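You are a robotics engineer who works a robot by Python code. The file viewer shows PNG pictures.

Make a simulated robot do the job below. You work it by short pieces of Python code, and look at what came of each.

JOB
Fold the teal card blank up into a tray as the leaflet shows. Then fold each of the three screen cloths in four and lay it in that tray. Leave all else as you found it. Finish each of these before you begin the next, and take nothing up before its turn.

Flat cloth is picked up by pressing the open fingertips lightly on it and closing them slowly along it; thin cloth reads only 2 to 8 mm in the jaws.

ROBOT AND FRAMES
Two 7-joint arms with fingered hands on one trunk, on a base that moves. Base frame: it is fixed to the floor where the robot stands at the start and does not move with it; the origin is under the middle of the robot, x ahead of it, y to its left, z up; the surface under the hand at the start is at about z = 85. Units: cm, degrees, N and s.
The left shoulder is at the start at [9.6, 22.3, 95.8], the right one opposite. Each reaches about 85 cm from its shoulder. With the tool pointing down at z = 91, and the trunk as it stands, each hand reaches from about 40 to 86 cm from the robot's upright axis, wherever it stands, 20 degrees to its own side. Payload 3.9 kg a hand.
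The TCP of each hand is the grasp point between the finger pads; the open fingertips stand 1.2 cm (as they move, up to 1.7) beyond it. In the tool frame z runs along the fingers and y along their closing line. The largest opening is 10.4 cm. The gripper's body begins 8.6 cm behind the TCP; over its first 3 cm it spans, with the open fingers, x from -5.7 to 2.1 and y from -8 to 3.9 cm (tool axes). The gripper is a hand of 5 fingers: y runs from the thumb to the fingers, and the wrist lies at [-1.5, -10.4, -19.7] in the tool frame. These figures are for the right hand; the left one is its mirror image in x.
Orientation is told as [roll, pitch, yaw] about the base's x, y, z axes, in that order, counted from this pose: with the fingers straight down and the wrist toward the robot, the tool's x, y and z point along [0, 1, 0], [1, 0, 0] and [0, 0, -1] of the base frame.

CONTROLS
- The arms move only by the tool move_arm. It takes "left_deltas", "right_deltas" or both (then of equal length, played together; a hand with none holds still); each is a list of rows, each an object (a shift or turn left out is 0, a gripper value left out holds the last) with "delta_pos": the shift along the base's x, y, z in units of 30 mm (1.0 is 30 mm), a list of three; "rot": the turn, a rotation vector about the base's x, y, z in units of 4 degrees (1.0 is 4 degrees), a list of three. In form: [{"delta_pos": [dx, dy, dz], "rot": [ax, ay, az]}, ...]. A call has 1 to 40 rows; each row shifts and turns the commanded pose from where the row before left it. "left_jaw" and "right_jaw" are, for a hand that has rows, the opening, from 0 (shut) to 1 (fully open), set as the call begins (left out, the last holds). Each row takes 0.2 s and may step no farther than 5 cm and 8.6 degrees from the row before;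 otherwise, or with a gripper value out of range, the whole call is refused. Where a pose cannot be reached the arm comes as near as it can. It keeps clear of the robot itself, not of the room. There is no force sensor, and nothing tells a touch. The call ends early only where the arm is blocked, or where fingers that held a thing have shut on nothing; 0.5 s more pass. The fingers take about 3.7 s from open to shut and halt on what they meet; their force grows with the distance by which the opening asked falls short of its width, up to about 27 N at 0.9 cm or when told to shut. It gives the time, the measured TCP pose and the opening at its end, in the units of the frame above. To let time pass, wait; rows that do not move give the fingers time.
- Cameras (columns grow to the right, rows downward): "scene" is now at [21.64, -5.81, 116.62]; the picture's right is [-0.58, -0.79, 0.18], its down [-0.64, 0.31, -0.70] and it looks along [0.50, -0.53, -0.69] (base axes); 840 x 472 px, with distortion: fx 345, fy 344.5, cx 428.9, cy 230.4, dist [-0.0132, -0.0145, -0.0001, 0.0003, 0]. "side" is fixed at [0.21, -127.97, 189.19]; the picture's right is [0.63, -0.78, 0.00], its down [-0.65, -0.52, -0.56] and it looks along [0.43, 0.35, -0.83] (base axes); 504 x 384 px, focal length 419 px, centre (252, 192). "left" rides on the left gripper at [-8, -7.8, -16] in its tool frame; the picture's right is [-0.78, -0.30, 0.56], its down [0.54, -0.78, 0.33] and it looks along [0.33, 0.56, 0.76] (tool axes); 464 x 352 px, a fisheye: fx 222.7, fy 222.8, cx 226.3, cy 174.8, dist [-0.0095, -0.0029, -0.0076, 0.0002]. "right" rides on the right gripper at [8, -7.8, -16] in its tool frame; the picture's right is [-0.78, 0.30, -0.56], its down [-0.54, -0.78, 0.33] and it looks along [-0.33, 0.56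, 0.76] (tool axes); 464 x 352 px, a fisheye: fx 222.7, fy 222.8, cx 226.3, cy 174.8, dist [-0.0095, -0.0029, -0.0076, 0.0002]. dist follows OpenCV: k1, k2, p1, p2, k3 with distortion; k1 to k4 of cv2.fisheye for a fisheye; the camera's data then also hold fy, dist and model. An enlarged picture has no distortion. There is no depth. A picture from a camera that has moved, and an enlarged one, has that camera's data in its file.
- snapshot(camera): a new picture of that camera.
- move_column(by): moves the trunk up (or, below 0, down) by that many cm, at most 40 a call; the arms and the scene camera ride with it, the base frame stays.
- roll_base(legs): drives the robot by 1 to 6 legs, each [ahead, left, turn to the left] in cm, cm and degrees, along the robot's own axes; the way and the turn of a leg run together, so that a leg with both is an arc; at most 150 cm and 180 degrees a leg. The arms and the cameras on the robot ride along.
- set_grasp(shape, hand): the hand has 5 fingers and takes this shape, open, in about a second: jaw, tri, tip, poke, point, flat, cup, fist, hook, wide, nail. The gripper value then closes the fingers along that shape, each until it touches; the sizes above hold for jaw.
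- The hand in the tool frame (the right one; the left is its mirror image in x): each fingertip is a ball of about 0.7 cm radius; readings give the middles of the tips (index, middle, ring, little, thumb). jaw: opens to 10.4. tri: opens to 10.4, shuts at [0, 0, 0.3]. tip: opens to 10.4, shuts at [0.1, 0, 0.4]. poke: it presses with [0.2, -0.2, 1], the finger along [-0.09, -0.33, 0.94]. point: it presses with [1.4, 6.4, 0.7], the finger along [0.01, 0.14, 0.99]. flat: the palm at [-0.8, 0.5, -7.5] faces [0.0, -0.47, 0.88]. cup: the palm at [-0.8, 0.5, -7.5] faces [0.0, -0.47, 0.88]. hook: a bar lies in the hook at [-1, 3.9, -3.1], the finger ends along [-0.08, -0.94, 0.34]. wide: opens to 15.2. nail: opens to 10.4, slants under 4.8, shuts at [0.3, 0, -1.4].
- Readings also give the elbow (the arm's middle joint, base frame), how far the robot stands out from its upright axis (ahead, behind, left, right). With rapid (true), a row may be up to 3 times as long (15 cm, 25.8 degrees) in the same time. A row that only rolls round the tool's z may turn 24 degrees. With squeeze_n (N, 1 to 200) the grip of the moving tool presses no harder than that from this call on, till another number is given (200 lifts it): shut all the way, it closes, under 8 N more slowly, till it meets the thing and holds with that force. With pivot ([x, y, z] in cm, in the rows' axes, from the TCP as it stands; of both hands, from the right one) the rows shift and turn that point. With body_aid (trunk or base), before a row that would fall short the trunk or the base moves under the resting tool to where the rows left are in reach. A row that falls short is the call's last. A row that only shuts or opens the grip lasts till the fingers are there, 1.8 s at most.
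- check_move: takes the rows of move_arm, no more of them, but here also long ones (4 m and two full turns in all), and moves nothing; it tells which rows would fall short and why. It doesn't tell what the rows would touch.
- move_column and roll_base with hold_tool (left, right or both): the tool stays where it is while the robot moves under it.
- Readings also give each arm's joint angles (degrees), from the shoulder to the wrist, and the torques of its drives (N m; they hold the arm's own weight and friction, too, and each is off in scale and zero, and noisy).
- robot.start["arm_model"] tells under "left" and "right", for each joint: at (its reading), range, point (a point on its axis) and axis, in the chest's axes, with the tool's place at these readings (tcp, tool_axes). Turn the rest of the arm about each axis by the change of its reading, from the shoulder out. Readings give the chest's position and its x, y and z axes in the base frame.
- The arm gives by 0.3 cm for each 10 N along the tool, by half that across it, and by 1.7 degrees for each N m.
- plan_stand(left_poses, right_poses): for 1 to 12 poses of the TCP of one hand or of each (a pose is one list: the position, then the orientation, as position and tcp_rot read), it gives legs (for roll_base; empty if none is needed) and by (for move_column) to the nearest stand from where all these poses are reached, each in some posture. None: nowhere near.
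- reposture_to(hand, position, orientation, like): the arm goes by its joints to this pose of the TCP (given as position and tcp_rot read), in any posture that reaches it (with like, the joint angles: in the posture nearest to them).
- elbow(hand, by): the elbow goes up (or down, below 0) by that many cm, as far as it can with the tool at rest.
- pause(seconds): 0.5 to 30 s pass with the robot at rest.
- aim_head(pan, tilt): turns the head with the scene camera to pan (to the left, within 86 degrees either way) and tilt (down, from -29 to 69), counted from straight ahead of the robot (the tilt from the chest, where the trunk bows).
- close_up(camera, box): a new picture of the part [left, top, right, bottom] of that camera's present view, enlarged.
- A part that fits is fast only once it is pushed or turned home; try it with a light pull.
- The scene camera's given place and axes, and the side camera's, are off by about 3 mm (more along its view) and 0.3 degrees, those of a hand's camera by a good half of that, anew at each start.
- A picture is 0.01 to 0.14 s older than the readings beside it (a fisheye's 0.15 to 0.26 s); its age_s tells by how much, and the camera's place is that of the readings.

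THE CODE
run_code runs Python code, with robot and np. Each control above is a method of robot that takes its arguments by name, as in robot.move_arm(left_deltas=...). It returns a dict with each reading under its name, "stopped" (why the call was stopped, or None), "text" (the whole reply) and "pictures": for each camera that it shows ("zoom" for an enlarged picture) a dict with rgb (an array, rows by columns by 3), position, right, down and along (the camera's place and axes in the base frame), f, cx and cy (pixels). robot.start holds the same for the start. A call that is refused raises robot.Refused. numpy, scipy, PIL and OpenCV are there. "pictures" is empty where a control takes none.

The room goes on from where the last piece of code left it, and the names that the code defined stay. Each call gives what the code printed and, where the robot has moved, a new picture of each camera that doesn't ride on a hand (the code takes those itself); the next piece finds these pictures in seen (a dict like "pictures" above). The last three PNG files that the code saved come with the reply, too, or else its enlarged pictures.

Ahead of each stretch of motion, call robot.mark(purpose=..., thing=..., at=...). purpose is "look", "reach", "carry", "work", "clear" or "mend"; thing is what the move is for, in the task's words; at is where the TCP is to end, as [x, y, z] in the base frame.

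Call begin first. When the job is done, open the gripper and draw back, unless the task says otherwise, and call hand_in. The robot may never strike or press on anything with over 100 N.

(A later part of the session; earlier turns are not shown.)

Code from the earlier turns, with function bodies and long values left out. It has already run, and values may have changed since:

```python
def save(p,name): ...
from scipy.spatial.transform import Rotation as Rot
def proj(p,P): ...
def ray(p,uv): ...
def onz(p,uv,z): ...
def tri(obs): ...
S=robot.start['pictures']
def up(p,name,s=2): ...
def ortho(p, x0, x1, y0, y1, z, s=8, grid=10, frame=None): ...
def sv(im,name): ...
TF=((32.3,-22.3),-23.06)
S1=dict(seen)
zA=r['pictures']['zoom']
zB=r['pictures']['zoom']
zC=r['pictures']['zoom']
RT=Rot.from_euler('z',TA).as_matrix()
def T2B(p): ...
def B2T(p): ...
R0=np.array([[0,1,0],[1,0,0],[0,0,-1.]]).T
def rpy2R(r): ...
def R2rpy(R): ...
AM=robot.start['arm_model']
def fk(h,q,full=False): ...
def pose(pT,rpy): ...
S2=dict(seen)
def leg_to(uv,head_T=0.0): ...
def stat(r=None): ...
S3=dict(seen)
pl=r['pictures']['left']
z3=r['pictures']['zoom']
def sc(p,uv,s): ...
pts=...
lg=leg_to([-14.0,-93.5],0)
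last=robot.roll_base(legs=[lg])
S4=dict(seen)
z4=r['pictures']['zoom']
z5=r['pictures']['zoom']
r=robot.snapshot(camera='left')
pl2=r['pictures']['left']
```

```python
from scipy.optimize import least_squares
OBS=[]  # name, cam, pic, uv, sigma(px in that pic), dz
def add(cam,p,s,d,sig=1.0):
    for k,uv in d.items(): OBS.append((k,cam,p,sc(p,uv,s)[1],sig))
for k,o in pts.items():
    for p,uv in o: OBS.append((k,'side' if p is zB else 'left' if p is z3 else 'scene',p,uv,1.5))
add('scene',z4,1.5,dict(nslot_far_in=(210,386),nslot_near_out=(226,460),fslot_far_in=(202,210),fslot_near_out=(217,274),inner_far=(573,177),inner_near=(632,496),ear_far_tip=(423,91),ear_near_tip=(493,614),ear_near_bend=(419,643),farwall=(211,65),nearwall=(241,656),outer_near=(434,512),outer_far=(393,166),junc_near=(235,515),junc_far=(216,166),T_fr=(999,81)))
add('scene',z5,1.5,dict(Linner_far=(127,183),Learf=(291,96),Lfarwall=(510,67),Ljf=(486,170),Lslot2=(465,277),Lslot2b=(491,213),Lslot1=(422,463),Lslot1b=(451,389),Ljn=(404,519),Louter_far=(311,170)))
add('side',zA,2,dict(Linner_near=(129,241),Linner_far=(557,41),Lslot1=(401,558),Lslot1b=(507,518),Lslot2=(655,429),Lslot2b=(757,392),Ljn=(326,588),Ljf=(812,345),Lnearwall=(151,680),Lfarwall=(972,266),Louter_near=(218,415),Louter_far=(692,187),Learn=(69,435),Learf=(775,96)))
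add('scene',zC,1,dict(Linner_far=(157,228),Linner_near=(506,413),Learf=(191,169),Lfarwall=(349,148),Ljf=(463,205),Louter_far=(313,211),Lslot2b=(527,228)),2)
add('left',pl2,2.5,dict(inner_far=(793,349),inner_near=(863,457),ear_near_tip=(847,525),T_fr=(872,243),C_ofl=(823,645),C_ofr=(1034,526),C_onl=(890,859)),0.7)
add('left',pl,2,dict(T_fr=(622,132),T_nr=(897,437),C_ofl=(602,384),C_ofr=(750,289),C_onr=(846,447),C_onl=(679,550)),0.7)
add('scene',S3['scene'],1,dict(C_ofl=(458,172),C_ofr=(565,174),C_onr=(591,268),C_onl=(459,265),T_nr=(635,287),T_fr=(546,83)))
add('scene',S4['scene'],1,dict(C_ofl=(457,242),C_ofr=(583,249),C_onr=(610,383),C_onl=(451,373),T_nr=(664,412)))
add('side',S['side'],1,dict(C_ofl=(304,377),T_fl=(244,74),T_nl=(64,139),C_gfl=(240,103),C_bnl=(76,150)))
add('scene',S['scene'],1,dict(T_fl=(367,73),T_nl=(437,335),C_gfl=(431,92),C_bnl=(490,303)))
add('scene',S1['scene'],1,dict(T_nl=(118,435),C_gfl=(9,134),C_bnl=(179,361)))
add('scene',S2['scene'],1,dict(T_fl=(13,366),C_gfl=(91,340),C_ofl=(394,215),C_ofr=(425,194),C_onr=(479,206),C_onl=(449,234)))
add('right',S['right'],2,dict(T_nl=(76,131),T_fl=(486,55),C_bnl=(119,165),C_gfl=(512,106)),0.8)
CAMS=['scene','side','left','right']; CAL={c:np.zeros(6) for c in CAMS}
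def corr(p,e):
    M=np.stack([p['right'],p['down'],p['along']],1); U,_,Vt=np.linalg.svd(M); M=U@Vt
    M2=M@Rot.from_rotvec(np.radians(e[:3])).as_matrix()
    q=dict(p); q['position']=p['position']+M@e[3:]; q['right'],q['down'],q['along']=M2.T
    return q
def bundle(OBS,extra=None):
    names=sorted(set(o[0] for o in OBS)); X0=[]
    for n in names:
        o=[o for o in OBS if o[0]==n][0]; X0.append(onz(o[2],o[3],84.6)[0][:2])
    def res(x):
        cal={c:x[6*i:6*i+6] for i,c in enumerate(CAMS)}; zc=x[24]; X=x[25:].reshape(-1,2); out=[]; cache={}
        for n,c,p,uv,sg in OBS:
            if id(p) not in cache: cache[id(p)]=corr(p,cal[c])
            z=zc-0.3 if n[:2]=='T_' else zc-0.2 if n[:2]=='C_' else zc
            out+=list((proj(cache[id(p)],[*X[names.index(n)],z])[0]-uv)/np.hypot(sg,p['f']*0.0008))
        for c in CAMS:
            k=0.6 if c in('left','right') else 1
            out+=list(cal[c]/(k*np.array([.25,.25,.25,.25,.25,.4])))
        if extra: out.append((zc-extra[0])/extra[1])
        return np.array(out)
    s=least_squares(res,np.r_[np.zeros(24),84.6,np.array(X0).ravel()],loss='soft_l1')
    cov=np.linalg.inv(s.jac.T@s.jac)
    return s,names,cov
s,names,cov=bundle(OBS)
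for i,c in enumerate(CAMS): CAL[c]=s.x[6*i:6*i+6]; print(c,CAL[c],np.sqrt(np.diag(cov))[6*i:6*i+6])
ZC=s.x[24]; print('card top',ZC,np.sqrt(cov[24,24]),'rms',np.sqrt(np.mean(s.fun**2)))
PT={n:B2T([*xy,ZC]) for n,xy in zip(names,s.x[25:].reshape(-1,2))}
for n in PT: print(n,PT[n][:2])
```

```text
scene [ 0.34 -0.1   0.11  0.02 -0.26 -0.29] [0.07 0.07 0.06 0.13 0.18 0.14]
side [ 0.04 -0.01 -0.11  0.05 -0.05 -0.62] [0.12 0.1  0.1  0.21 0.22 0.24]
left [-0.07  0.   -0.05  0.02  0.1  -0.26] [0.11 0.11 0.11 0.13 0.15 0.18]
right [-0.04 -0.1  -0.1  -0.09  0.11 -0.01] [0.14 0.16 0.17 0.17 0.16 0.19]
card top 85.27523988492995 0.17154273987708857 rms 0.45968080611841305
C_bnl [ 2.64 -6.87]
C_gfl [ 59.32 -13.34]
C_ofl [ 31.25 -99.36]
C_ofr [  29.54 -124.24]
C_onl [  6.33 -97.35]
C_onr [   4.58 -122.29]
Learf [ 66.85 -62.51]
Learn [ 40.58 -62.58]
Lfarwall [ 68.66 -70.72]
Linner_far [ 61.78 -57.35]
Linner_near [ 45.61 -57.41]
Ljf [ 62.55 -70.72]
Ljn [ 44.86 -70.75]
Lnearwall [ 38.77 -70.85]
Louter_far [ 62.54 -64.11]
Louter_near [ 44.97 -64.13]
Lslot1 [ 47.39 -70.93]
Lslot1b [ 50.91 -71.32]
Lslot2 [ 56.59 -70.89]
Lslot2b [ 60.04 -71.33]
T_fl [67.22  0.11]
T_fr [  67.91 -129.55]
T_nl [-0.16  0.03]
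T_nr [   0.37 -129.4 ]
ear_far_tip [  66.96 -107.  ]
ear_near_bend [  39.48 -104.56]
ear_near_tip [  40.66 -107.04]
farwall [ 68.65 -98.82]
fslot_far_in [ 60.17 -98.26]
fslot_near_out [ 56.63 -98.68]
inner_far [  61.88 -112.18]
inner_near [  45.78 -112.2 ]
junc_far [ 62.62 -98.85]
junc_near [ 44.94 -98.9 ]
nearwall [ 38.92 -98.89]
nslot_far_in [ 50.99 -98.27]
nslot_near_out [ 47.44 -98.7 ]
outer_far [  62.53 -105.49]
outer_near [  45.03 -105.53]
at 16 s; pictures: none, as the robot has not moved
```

```python
from scipy.spatial.transform import Slerp
def Rt(yaw=0,pitch=0,roll=0):
    "table frame; pitch>0 = fingers swing forward, roll>0 = fingers swing to the left (before yaw)"
    return Rot.from_euler('xyz',[roll,-pitch,yaw],degrees=True).as_matrix()@R0
def meas(h,r=None):
    r=r or last
    return B2T(r[h+'_position']),RT.T@rpy2R(r[h+'_tcp_rot'])
cmd={h:meas(h) for h in('left','right')}
def tips(h,r=None):
    r=r or last; p,R=meas(h,r); return np.array(r[h+'_fingertips'])@R.T+p
def rv(Ra,Rb): return Rot.from_matrix(Rb@Ra.T).as_rotvec(degrees=True)
def path(h,wps,v=3.5,w=7.0,start=None,ease=True,rnd=3,n=None):
    "poses through the waypoints (p,R) or (p,R,v), corners rounded"
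    cur=start or cmd[h]; P=[np.array(cur[0],float)];Rs=[cur[1]];T=[0.]
    for wp in wps:
        p=np.array(wp[0],float);R=wp[1] if wp[1] is not None else Rs[-1]; vv=wp[2] if len(wp)>2 else v
        T.append(T[-1]+max(np.linalg.norm(p-P[-1])/vv,np.linalg.norm(rv(Rs[-1],R))/w,1e-3));P.append(p);Rs.append(R)
    T=np.array(T);P=np.array(P); sl=Slerp(T,Rot.from_matrix(np.array(Rs)))
    k=rnd if ease else 1
    N=int(np.ceil(T[-1])) if n is None else n-(k-1)
    assert N>=T[-1]*0.75,(N,T[-1])
    ts=np.r_[np.zeros(k-1),np.linspace(0,T[-1],N+1)[1:],np.full(k-1,T[-1])]
    pp=np.stack([np.interp(ts,T,P[:,i]) for i in range(3)],1); rr=sl(np.clip(ts,0,T[-1]))
    return [(pp[i:i+k].mean(0),rr[i:i+k].mean().as_matrix()) for i in range(len(ts)-k+1)]
def torows(start,poses):
    rows=[];p0,R0_=start
    for p,R in poses:
        rows.append({'delta_pos':[float(x) for x in RT@(p-p0)/3],'rot':[float(x) for x in RT@rv(R0_,R)/4]}); p0,R0_=p,R
    return rows
def pad(L,Rr):
    n=max(len(L or []),len(Rr or []))
    f=lambda X:(list(X)+[X[-1]]*(n-len(X))) if X else None
    return f(L),f(Rr),n
def run(L=None,R=None,lj=None,rj=None,show=True,**kw):
    global last
    L,R,n=pad(L,R)
    for i in range(0,n,40):
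        a=dict(kw)
        if L: a['left_deltas']=torows(cmd['left'],L[i:i+40])
        if R: a['right_deltas']=torows(cmd['right'],R[i:i+40])
        if lj is not None and i==0: a['left_jaw']=lj
        if rj is not None and i==0: a['right_jaw']=rj
        last=robot.move_arm(**a)
        if L: cmd['left']=L[i:i+40][-1]
        if R: cmd['right']=R[i:i+40][-1]
        if last['stopped']:
            print('STOPPED',last['text'][:600])
            for h,X in(('left',L),('right',R)):
                if X: cmd[h]=meas(h)
            break
    if show: err()
    return last
def err():
    print('t',last['time'],'chest',B2T(last['chest position']))
    for h in('left','right'):
        p,R=meas(h); print(' ',h,p,'err',p-cmd[h][0],rv(cmd[h][1],R),'w',last[h+'_width'],'elb',B2T(last[h+'_elbow']),'q',np.round(last[h+'_joint angles']).astype(int),'tq',np.array(last[h+'_joint torques'])[:4])
def check(L=None,R=None):
    L,R,n=pad(L,R); a={}; st=max(1,int(np.ceil(n/40)))
    f=lambda X:X[::-1][::st][::-1]
    if L: a['left_deltas']=torows(cmd['left'],f(L))
    if R: a['right_deltas']=torows(cmd['right'],f(R))
    print(robot.check_move(**a)['text'])
def chestT(r=None):
    r=r or last; return B2T(r['chest position']),RT.T@np.array(r['chest axes']).T
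def ik(h,q,p,R,ch=None,it=30):
    cp,C=ch or chestT(); pc=C.T@(p-cp);Rc=C.T@R; q=np.array(q,float); rng=np.array(AM[h]['range'])
    for _ in range(it):
        P,Rr,pt,ax=fk(h,q,True); e=np.r_[(pc-P)/20,np.radians(rv(Rr,Rc))]
        if np.abs(e).max()<1e-3: break
        J=np.vstack([np.cross(ax,P-pt).T/20,ax.T])
        dq=J.T@np.linalg.solve(J@J.T+1e-3*np.eye(6),e); dq*=min(1,0.2/np.abs(dq).max())
        q=np.clip(q+np.degrees(dq),rng[:,0]+2,rng[:,1]-2)
    return q,np.linalg.norm(e[:3])*20,np.degrees(np.linalg.norm(e[3:]))
def spheres(h,q,p,R,ch=None):
    cp,C=ch or chestT(); _,_,pt,_=fk(h,q,True); pt=pt@C.T+cp; m=np.array([1 if h=='right' else -1,1,1])
    Sx=[]
    for a,b,r,nm in((pt[1],pt[3],5.5,'upper'),(pt[3],pt[5],5.0,'fore')):
        for t in np.linspace(0,1,9): Sx.append((a+(b-a)*t,r,nm))
    for c,r,nm in(([-1.5,-10.4,-19.7],5.5,'wrist'),([-1.5,-7,-15.3],4,'flange'),([-1.5,-3.5,-11.5],3.5,'palm'),([-3.3,0.3,-9.3],2.5,'palm'),([0,0.5,-9.3],2.3,'palm'),([8.5,-8.5,-17],2.8,'cam'),([4.5,-8.5,-17.5],1.5,'stalk')):
        Sx.append((R@(np.array(c)*m)+p,r,nm))
    return Sx
LEAF=np.array([[13.3+15*t,v,85+26.3*t] for t in np.linspace(0,1,16) for v in np.linspace(-79.8,-36.5,23)]+[[u,v,z] for v in (-79.8,-72,-58,-44,-36.5) for u,z in((32,85.3),(28,85.3),(29,92),(27,98))])
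def sim(L=None,R=None,q0=None,ch=None,verbose=True):
    L,R,n=pad(L,R); X={'left':L,'right':R}
    q={h:np.array((q0 or {}).get(h,last[h+'_joint angles'])) for h in X}; worst={}
    def upd(k,v,i,inf):
        if k not in worst or v<worst[k][0]: worst[k]=(round(float(v),1),i,inf)
    for i in range(n):
        Sp={}
        for h in X:
            p,Rm=X[h][i] if X[h] else cmd[h]
            q[h],e,er=ik(h,q[h],p,Rm,ch); Sp[h]=spheres(h,q[h],p,Rm,ch)
            if not X[h]: continue
            upd(h+' -ikerr',-e-er/5,i,''); upd(h+' elbowbend',q[h][3],i,''); rng=np.array(AM[h]['range']); mg=np.minimum(q[h]-rng[:,0],rng[:,1]-q[h]); upd(h+' limit',mg.min(),i,int(mg.argmin())+1)
            for c,r,nm in Sp[h]:
                upd(h+' leaflet',np.linalg.norm(LEAF-c,axis=1).min()-r,i,nm); upd(h+' wall',69-c[0]-r,i,nm)
                if c[0]>-r and -129.5-r<c[1]<r: upd(h+' table',c[2]-r-85,i,nm)
        A=np.array([s[0] for s in Sp['left']]);B=np.array([s[0] for s in Sp['right']])
        D=np.linalg.norm(A[:,None]-B[None],axis=2)-np.array([s[1] for s in Sp['left']])[:,None]-np.array([s[1] for s in Sp['right']])[None]
        a,b=np.unravel_index(D.argmin(),D.shape); upd('arms',D.min(),i,(Sp['left'][a][2],Sp['right'][b][2]))
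    if verbose:
        print(n,'rows',worst)
        for h in X:
            if X[h]: print('  ',h,'end q',np.round(q[h]).astype(int),'elbow',Sp[h][8][0])
    return q
def pic(cam,box=None):
    r=robot.close_up(camera=cam,box=box) if box is not None else robot.snapshot(camera=cam)
    return corr(r['pictures']['zoom' if box is not None else cam],CAL[cam])
def mark(pu,th,at): robot.mark(purpose=pu,thing=th,at=[float(x) for x in T2B(at)])
Rd=Rt(20,1)
pr=path('right',[([28,-128,108],Rt(10,0)),([46,-98,94],Rd),([51,-90,89],Rd)])
plf=path('left',[([37,-80,124],Rt(-15,5))],v=2)
sim(plf,pr); check(plf,pr)
```

```text
26 rows {'left -ikerr': (-0.0, 25, ''), 'left elbowbend': (76.6, 0, ''), 'left limit': (7.6, 0, 6), 'left leaflet': (13.5, 8, 'upper'), 'left wall': (29.1, 11, 'palm'), 'left table': (32.7, 25, 'upper'), 'right -ikerr': (-0.0, 25, ''), 'right elbowbend': (44.4, 25, ''), 'right limit': (22.1, 8, 4), 'right leaflet': (10.4, 23, 'cam'), 'right wall': (14.2, 25, 'palm'), 'arms': (21.0, 21, ('palm', 'cam')), 'right table': (10.8, 25, 'palm')}
   left end q [ 93  36 -54  99  67 -96  40] elbow [ 14.52 -53.86 124.59]
   right end q [ 69   0 -71  44  45 -52  28] elbow [  17.82 -114.03  110.99]
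every row is in reach
left fingertips at the last pose, as now bent (base frame): [[39.2, -114.4, 124.3], [40.3, -113.1, 124.2], [41.4, -111.8, 124.6], [42.0, -110.3, 126.5], [30.4, -106.7, 123.4]]
right fingertips at the last pose, as now bent (base frame): [[49.9, -124.7, 88.9], [49.9, -126.4, 88.8], [49.8, -128.1, 89.2], [49.5, -129.6, 91.1], [38.2, -124.7, 88.8]]
at 16 s; pictures: scene, side
```

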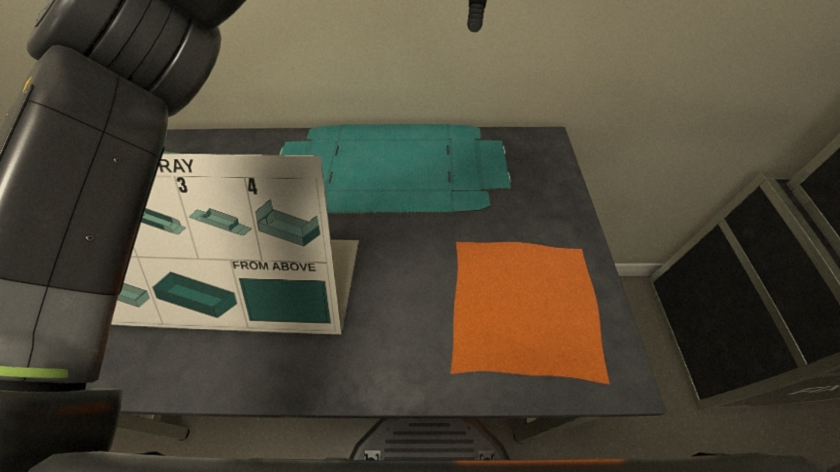

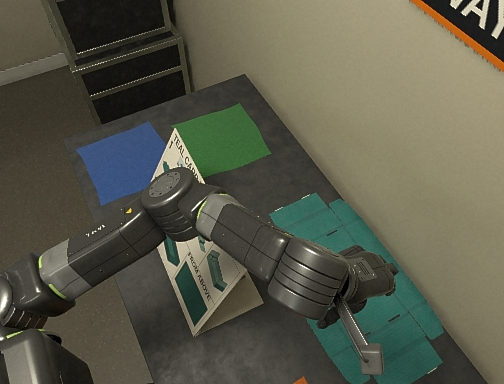

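```python
mark('reach','teal card blank',[51,-90,86.2])
pr=path('right',[([28,-128,108],Rt(10,0)),([46,-98,94],Rd),([51,-90,88],Rd,2)])
run(plf,pr)
print(tips('right'))
p=pic('right'); up(p,'a.png',2); p=pic('left'); up(p,'b.png',2)
```

```text
t 22.5 chest [-16.61 -93.71 122.3 ]
  left [ 37.01 -79.92 124.06] err [0.01 0.08 0.06] [ 0.07 -0.12  0.17] w 10.37 elb [ 12.98 -52.19 128.1 ] q [102  39 -66 100  74 -89  43] tq [19.86 -0.3   8.53  0.4 ]
  right [ 51.06 -89.84  88.1 ] err [0.06 0.16 0.1 ] [-0.13  0.06 -0.04] w 10.37 elb [  17.62 -113.9   110.4 ] q [ 68   0 -70  45  43 -52  28] tq [18.79 -1.37  3.88  3.14]
[[ 56.35 -87.34  87.87]
 [ 57.01 -88.83  87.8 ]
 [ 57.59 -90.48  88.22]
 [ 57.9  -91.99  90.12]
 [ 45.59 -91.85  87.82]]
at 23 s; pictures: scene, side, a.png, b.png
```

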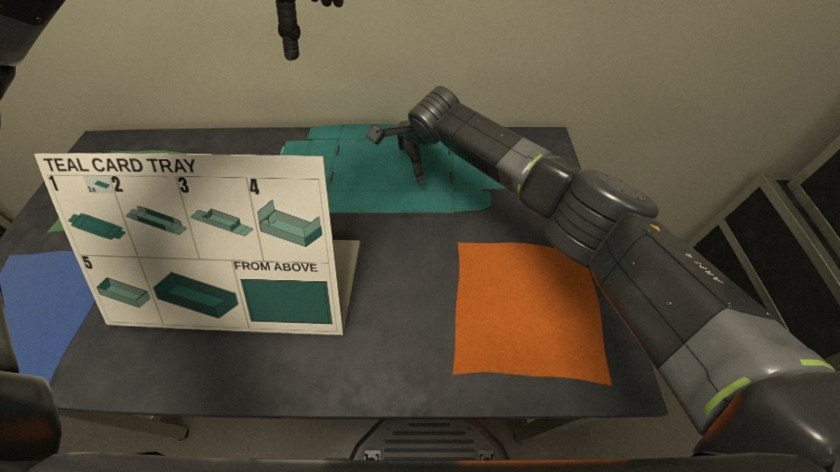

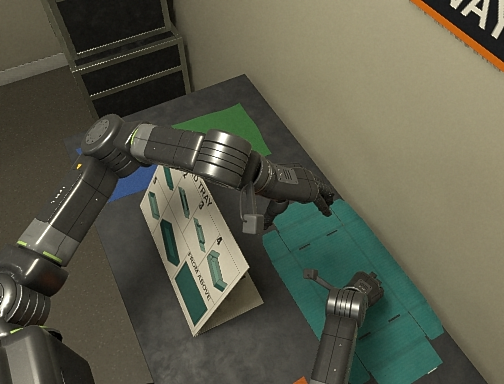

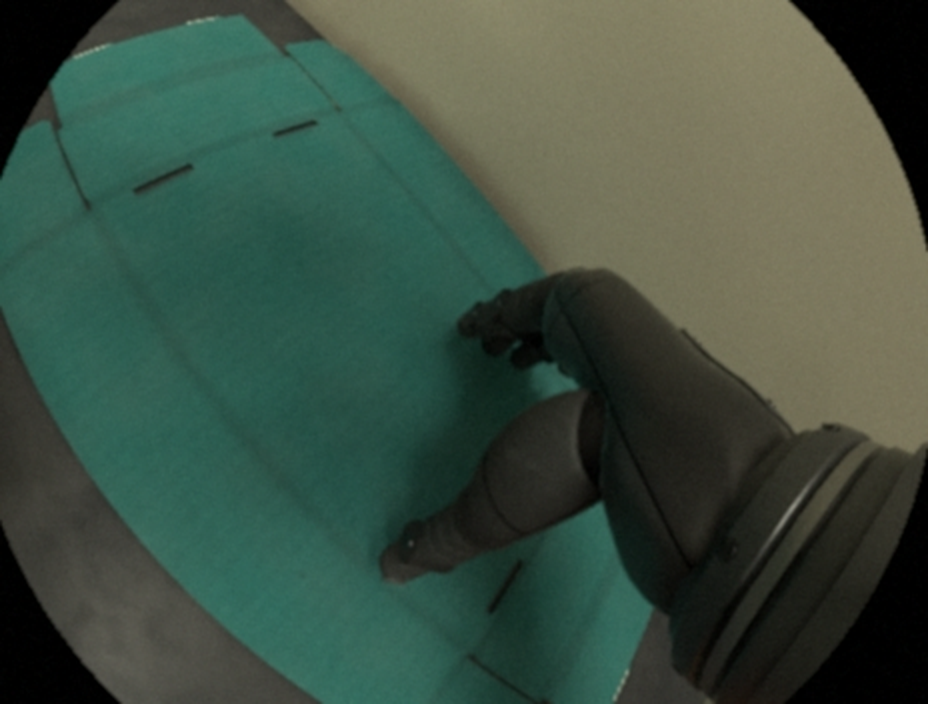

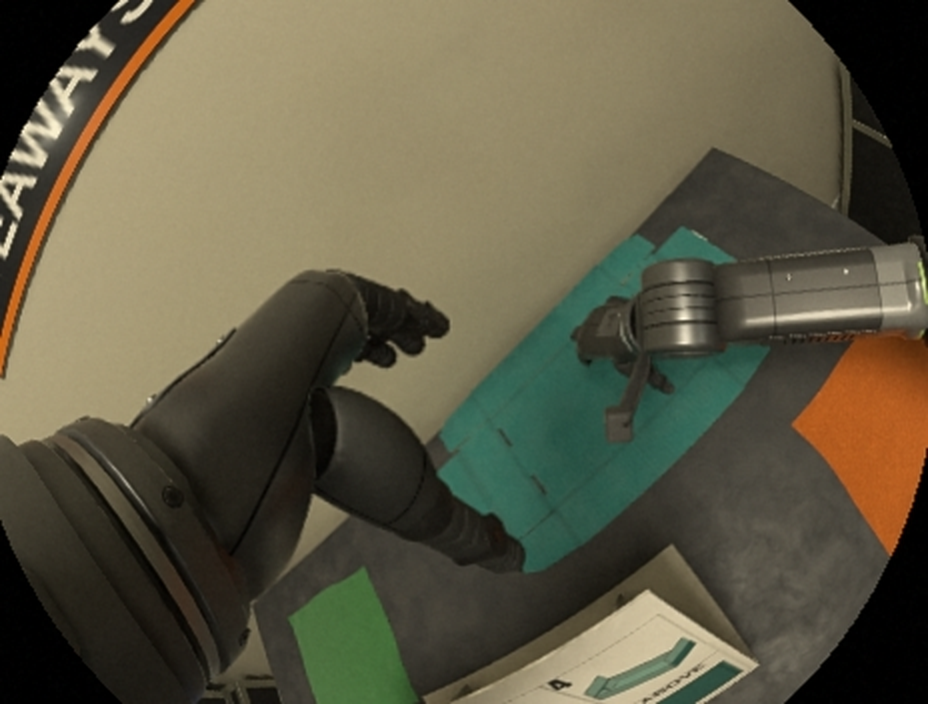

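```python
def raw(cam,box): return robot.close_up(camera=cam,box=box)['pictures']['zoom']
z6=raw('right',[20,10,190,120]); up(z6,'a.png',2.5)
z7=raw('right',[210,260,320,350]); up(z7,'b.png',2.5)
```

```text
at 23 s; pictures: a.png, b.png
```

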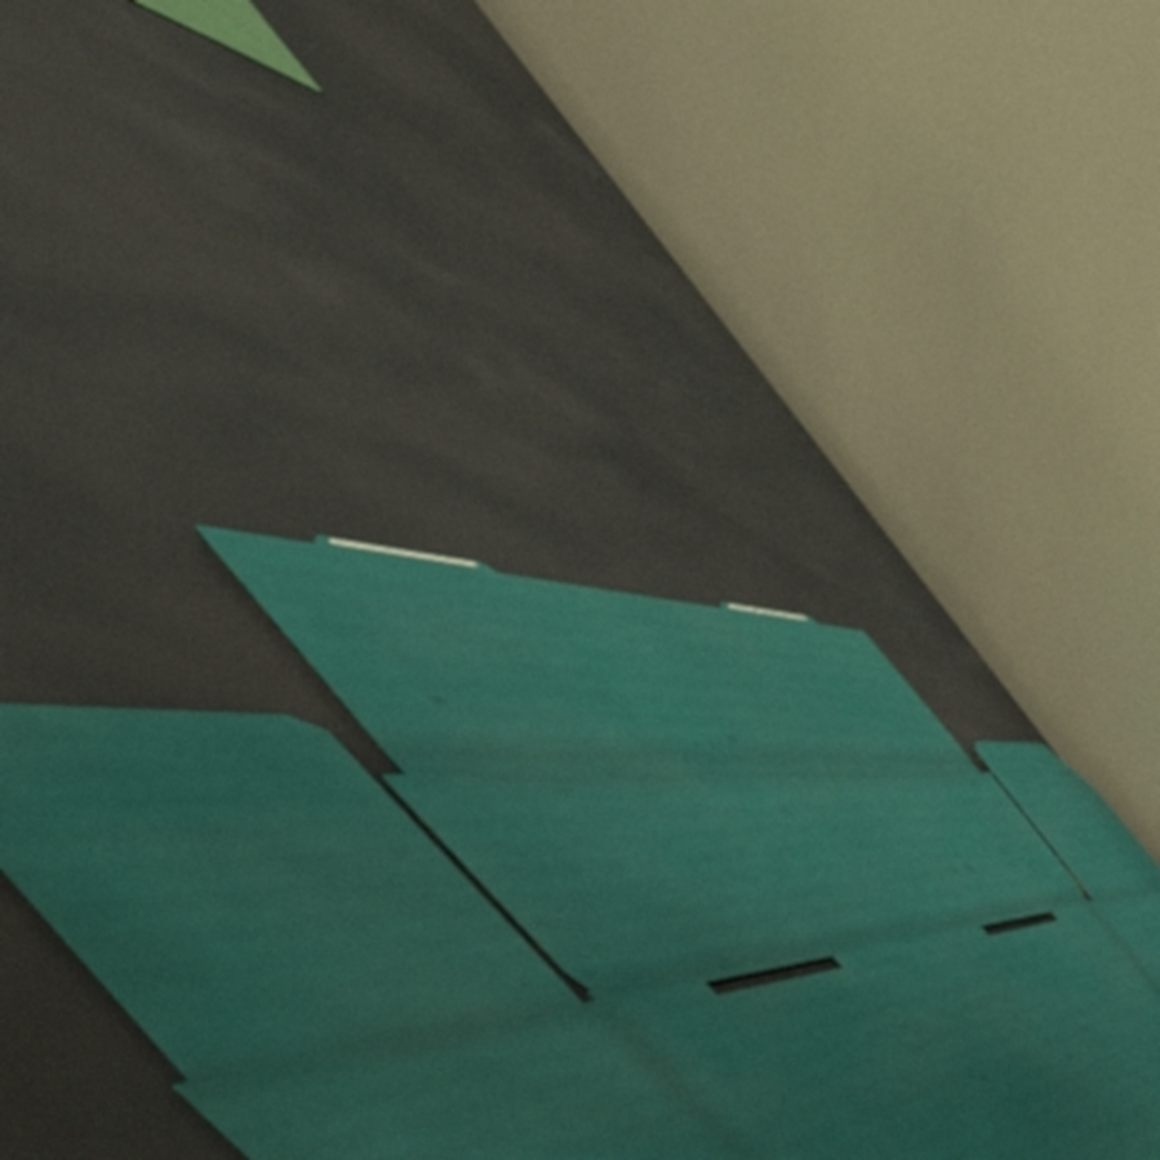

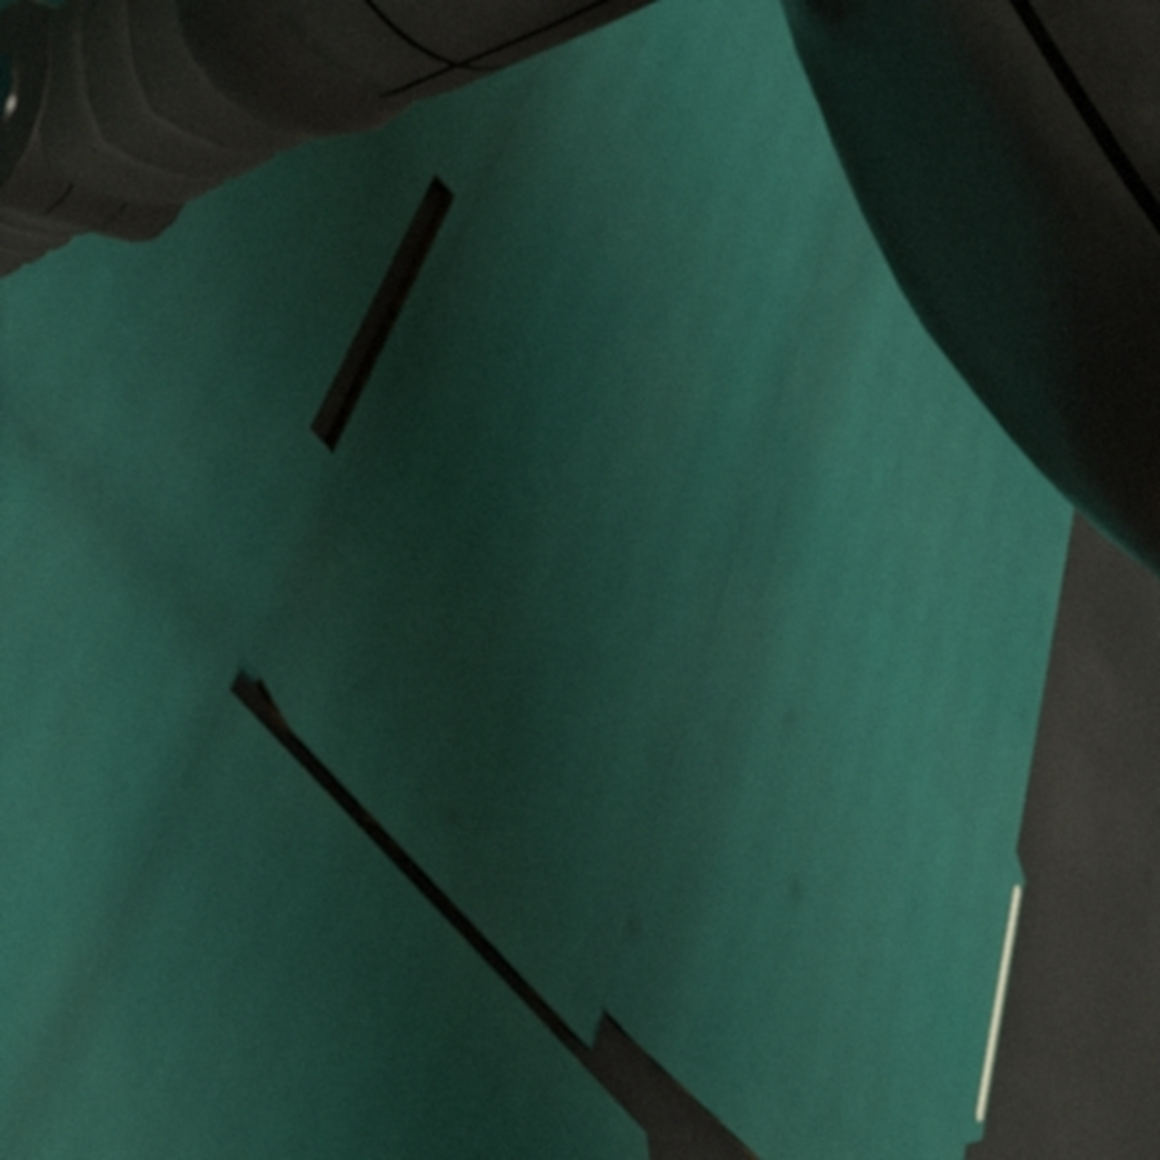

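```python
add('right',z6,2.5,dict(Linner_near=(196,524),Linner_far=(863,630),Lslot1=(707,983),Lslot1b=(842,966),Lslot2=(982,927),Lslot2b=(1057,918),Ljn=(588,1000),Ljf=(1089,899),Lnearwall=(171,1087),Louter_near=(384,776)))
add('right',z7,2.5,dict(nslot_far_in=(436,176),nslot_near_out=(333,452),junc_near=(235,680),outer_near=(593,1046)))
s,names,cov=bundle(OBS)
for i,c in enumerate(CAMS): CAL[c]=s.x[6*i:6*i+6]; print(c,CAL[c],np.sqrt(np.diag(cov))[6*i:6*i+6])
ZC=s.x[24]; print('card top',ZC,np.sqrt(cov[24,24]),'rms',np.sqrt(np.mean(s.fun**2)))
PT={n:B2T([*xy,ZC]) for n,xy in zip(names,s.x[25:].reshape(-1,2))}
for n in ['Ljn','Ljf','junc_near','junc_far','T_fr','T_nr','C_ofl','nearwall','Lnearwall','farwall']: print(n,PT[n][:2])
```

```text
scene [ 0.34 -0.07  0.15  0.07 -0.25 -0.36] [0.07 0.07 0.05 0.12 0.16 0.13]
side [ 0.03 -0.   -0.05  0.07 -0.02 -0.74] [0.11 0.1  0.1  0.22 0.22 0.22]
left [-0.05  0.04 -0.03  0.05  0.1  -0.35] [0.11 0.11 0.11 0.13 0.15 0.18]
right [ 0.07 -0.12 -0.11 -0.21 -0.    0.07] [0.11 0.15 0.09 0.16 0.11 0.1 ]
card top 85.31801977652817 0.15532353790106446 rms 0.4745981813430745
Ljn [ 44.84 -70.85]
Ljf [ 62.49 -70.81]
junc_near [ 44.86 -98.99]
junc_far [ 62.56 -98.97]
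T_fr [  67.82 -129.67]
T_nr [   0.28 -129.47]
C_ofl [ 31.19 -99.45]
nearwall [ 38.86 -98.99]
Lnearwall [ 38.73 -70.92]
farwall [ 68.59 -98.95]
at 23 s; pictures: none, as the robot has not moved
```

```python
t0=np.array(last['right_fingertips'])
run(R=path('right',[([51,-90,86.0],Rd)],v=0.6,rnd=2))
print(tips('right')); print(np.array(last['right_fingertips'])-t0); print(last['right_joint torques'])
```

```text
t 24.0 chest [-16.65 -93.71 122.3 ]
  left [ 36.99 -79.9  124.08] err [-0.01  0.1   0.08] [ 0.07 -0.12  0.17] w 10.37 elb [ 12.98 -52.19 128.1 ] q [102  39 -66 100  74 -89  43] tq [17.72 -0.4   8.59 -0.55]
  right [ 51.06 -89.84  86.2 ] err [0.06 0.16 0.2 ] [-0.06 -0.13 -0.14] w 10.39 elb [  17.35 -113.25  109.7 ] q [ 67  -2 -70  42  43 -50  28] tq [17.06 -1.42  2.95  3.12]
[[ 56.35 -87.35  85.99]
 [ 57.01 -88.84  85.92]
 [ 57.59 -90.49  86.34]
 [ 57.89 -92.    88.24]
 [ 45.37 -91.91  85.99]]
[[ 0.    0.    0.  ]
 [ 0.    0.    0.  ]
 [ 0.    0.    0.  ]
 [ 0.    0.    0.  ]
 [ 0.01 -0.23 -0.1 ]]
[17.06, -1.42, 2.95, 3.12, -0.2, 0.41, 0.11]
at 24 s; pictures: scene, side
```

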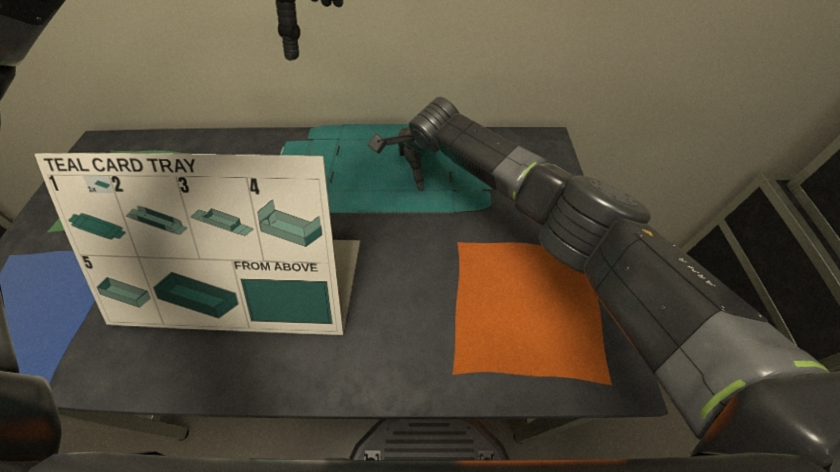

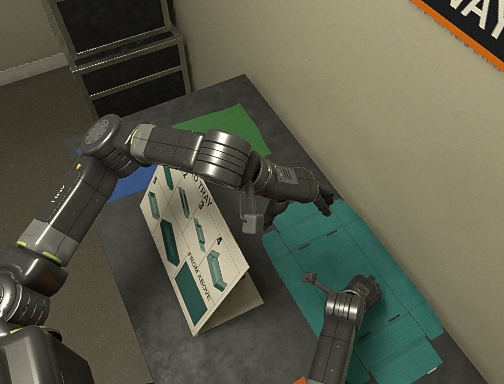

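```python
mark('carry','teal card blank',[45.5,-123.4,85.7])
run(R=path('right',[([51,-90,85.7],Rd,0.3),([49,-100,85.7],Rd,1.6)],rnd=2))
print(tips('right')); print(np.array(last['right_fingertips'])-t0)
def top(p,name,z=85.25,x0=20,x1=75,y0=-150,y1=-50,s=11,grid=5): sv(ortho(p,x0,x1,y0,y1,z,s=s,frame=TF,grid=grid),name)
top(pic('side'),'a.png'); top(pic('right'),'b.png')
```

```text
t 26.2 chest [-16.72 -93.74 122.36]
  left [ 36.98 -79.92 124.08] err [-0.02  0.08  0.08] [ 0.07 -0.12  0.17] w 10.37 elb [ 12.98 -52.19 128.1 ] q [102  39 -66 100  74 -89  43] tq [19.1  -0.09  8.29  0.05]
  right [ 49.09 -99.64  86.19] err [0.09 0.36 0.49] [ 0.14 -0.38  0.06] w 10.39 elb [  15.8  -123.91  108.2 ] q [ 63  17 -71  63  44 -52  29] tq [14.58  1.9   3.62  1.56]
[[  54.38  -97.14   86.01]
 [  55.04  -98.62   85.94]
 [  55.62 -100.27   86.35]
 [  55.92 -101.79   88.25]
 [  43.41 -101.73   85.95]]
[[ 0.    0.    0.  ]
 [ 0.    0.    0.  ]
 [ 0.    0.    0.  ]
 [ 0.    0.    0.  ]
 [ 0.01 -0.23 -0.1 ]]
at 26 s; pictures: scene, side, a.png, b.png
```

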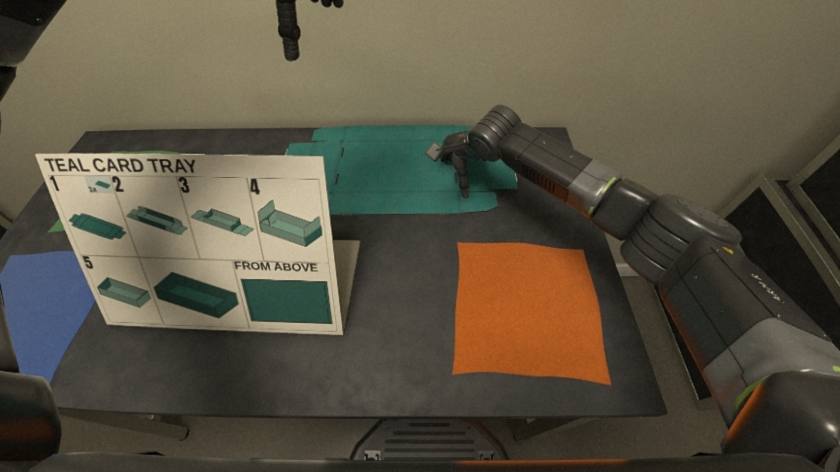

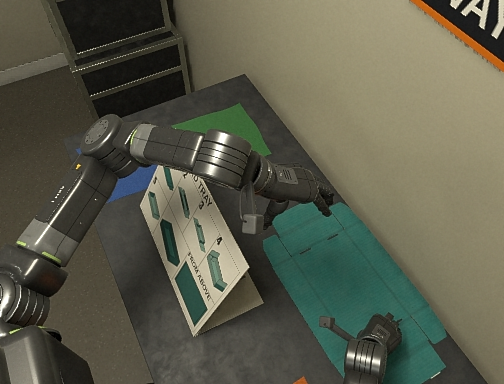

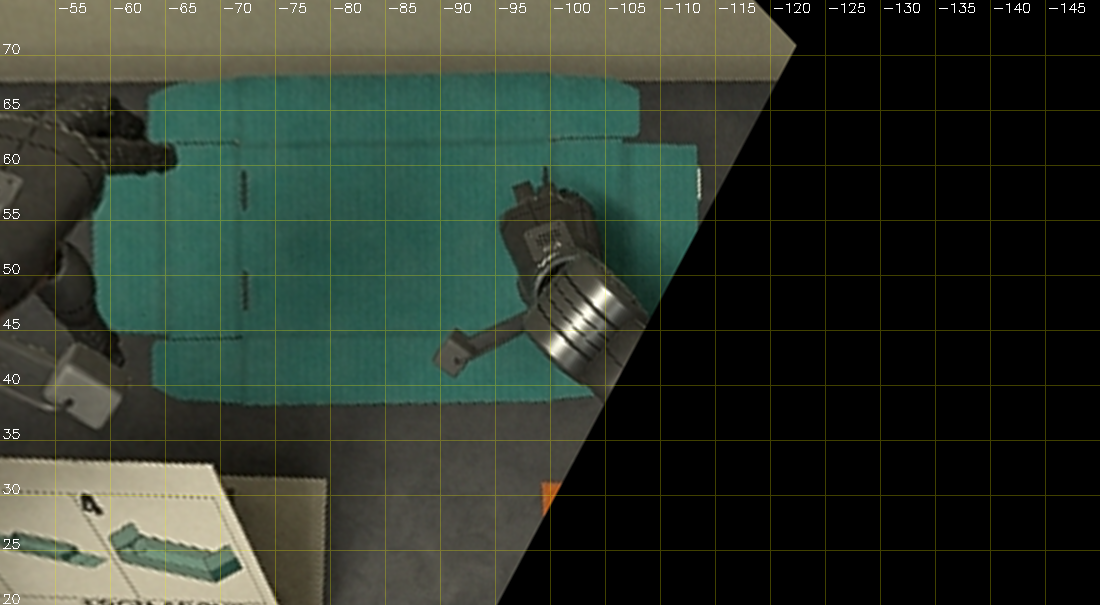

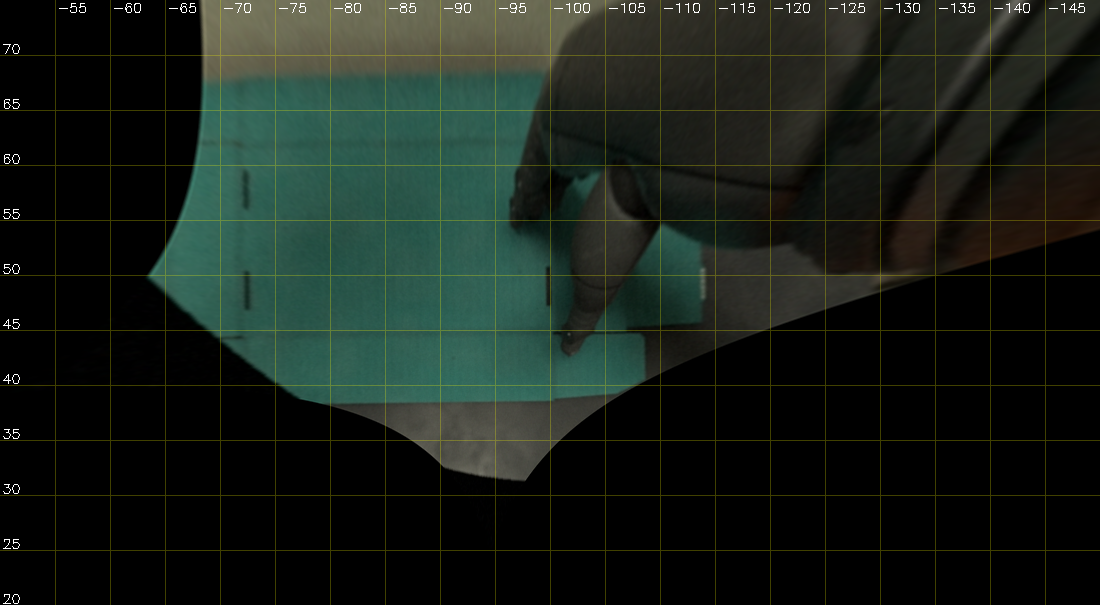

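```python
up(pic('right',[165,240,245,320]),'a.png',2); up(pic('right',[215,125,295,205]),'b.png',2)
save(pic('scene',[425,140,505,210]),'c.png'); print(last['text'])
```

```text
time: 26.2
left_position: [35.02, -110.32, 124.08]
left_tcp_rot: [0.1, -5.1, -37.9]
left_width: 10.37
left_shape: jaw
left_fingertips: [[-0.61, 5.81, 0.28], [1.1, 5.86, 0.36], [2.76, 6.03, -0.02], [4.34, 5.72, -1.83], [0.01, -5.83, 0.18]]
left_joint angles: [101.5, 39.2, -66.1, 99.8, 73.5, -89.0, 43.3]
left_joint torques: [19.1, -0.09, 8.29, 0.05, -0.35, 0.83, 0.15]
left_elbow: [23.8, -75.4, 128.1]
right_position: [38.44, -133.21, 86.19]
right_tcp_rot: [0.0, -1.4, -3.0]
right_width: 10.39
right_shape: jaw
right_fingertips: [[0.54, 5.82, 0.32], [-1.08, 5.93, 0.4], [-2.83, 5.92, -0.02], [-4.36, 5.73, -1.92], [-0.01, -6.06, 0.09]]
right_joint angles: [63.2, 17.1, -70.6, 63.2, 44.5, -52.1, 28.8]
right_joint torques: [14.58, 1.9, 3.62, 1.56, -0.36, -0.03, -0.06]
right_elbow: [-1.7, -142.5, 108.2]
right joints allow a turn about the tool's z of: [80.0, -50.0]
trunk travel left (down, up): [-33.7, 5.4]
robot x, y, heading: [-17.5, -102.99, -22.7]
stands out: [71.0, 34.0, 49.0, 38.0]
chest position: [-19.8, -102.0, 122.36]
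chest axes: [[0.9208, -0.3897, -0.013], [0.3897, 0.9209, -0.0008], [0.0123, -0.0043, 0.9999]]
head pan, tilt: [0.0, 54.0]
at 26 s; pictures: a.png, b.png, c.png
```

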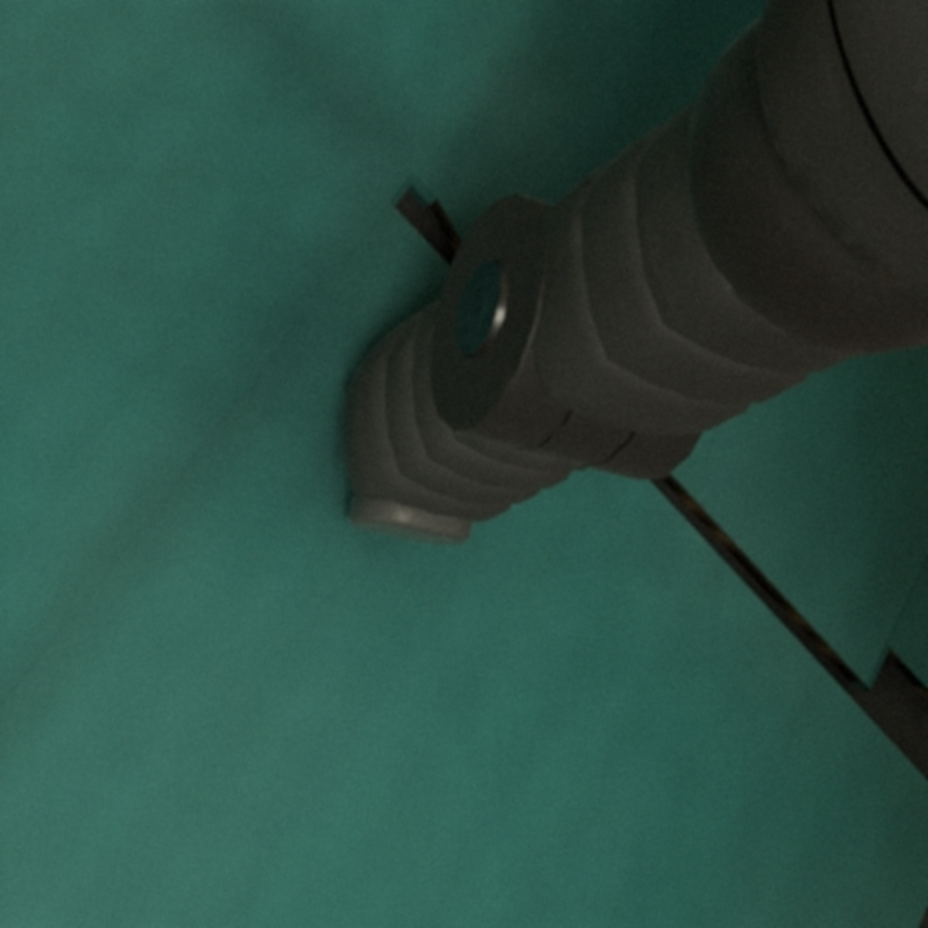

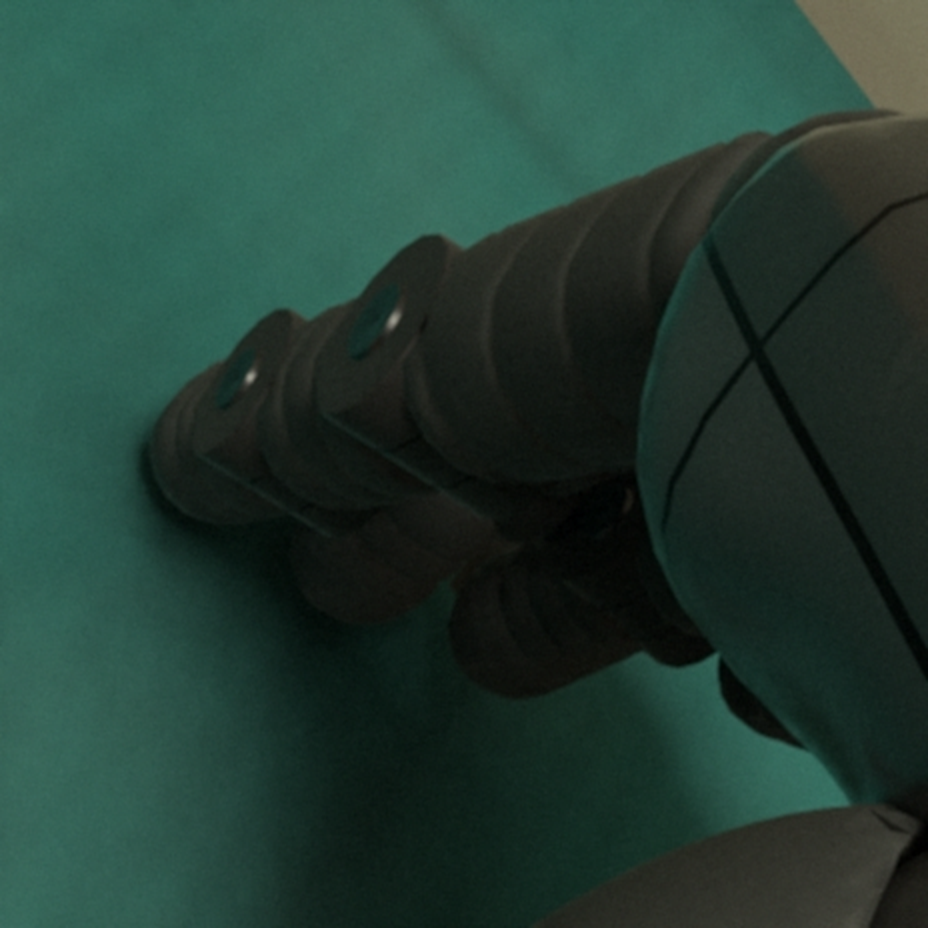

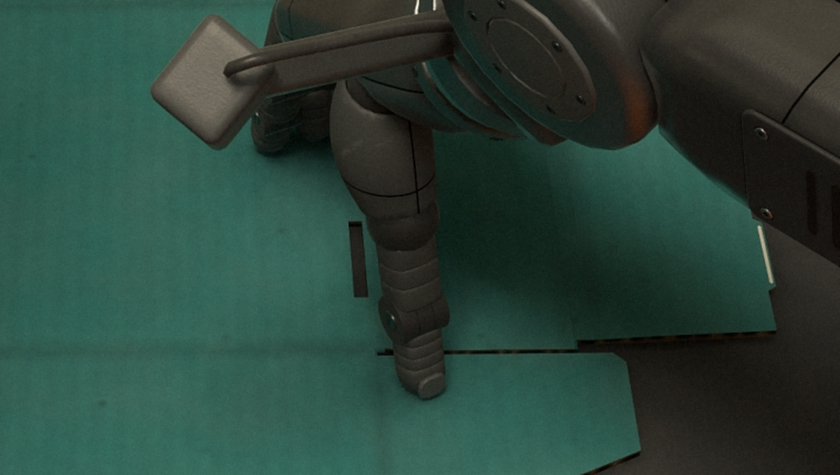

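```python
mark('reach','near long wall of the blank',[39.5,-92,88])
run(R=path('right',[([48.5,-99,88.5],Rt(15,0)),([43,-94,89],Rt(5,0))],v=2.0),show=False)
last=robot.set_grasp(shape='nail',hand='right'); print(last['right_fingertips'],last['right_width'])
run(R=path('right',[([39.8,-92,88],Rt(0,0))],v=0.5),rj=0.42); print(last['right_fingertips'],last['right_width']); print(tips('right'))
up(pic('right',[150,120,330,310]),'a.png',2); save(pic('scene',[380,140,500,230]),'b.png'); up(pic('left',[270,160,370,260]),'c.png',2)
```

```text
[[0.07, 5.68, 0.3], [-0.91, -0.28, -4.38], [-2.47, -0.66, -5.23], [-3.83, -0.87, -5.7], [-0.01, -6.06, 0.09]] 9.69
t 31.8 chest [-16.66 -93.72 122.33]
  left [ 37.01 -79.92 124.07] err [0.01 0.08 0.07] [ 0.07 -0.12  0.17] w 10.37 elb [ 12.98 -52.19 128.1 ] q [102  39 -66 100  74 -89  43] tq [19.38  0.28  8.68  0.88]
  right [ 39.8  -91.87  88.11] err [-0.    0.13  0.11] [0.1  0.   0.06] w 4.39 elb [  15.6  -120.63  106.6 ] q [ 61  11 -75  83  26 -80  69] tq [16.   -1.54  5.19  2.75]
[[0.15, 2.96, -1.42], [-0.96, -0.4, -4.68], [-2.5, -0.79, -5.5], [-3.58, -0.82, -6.26], [0.18, -2.99, -1.44]] 4.39
[[ 42.76 -91.72  89.53]
 [ 39.4  -92.84  92.79]
 [ 39.01 -94.38  93.61]
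 [ 38.98 -95.46  94.36]
 [ 36.81 -91.7   89.55]]
at 32 s; pictures: scene, side, a.png, b.png, c.png
```

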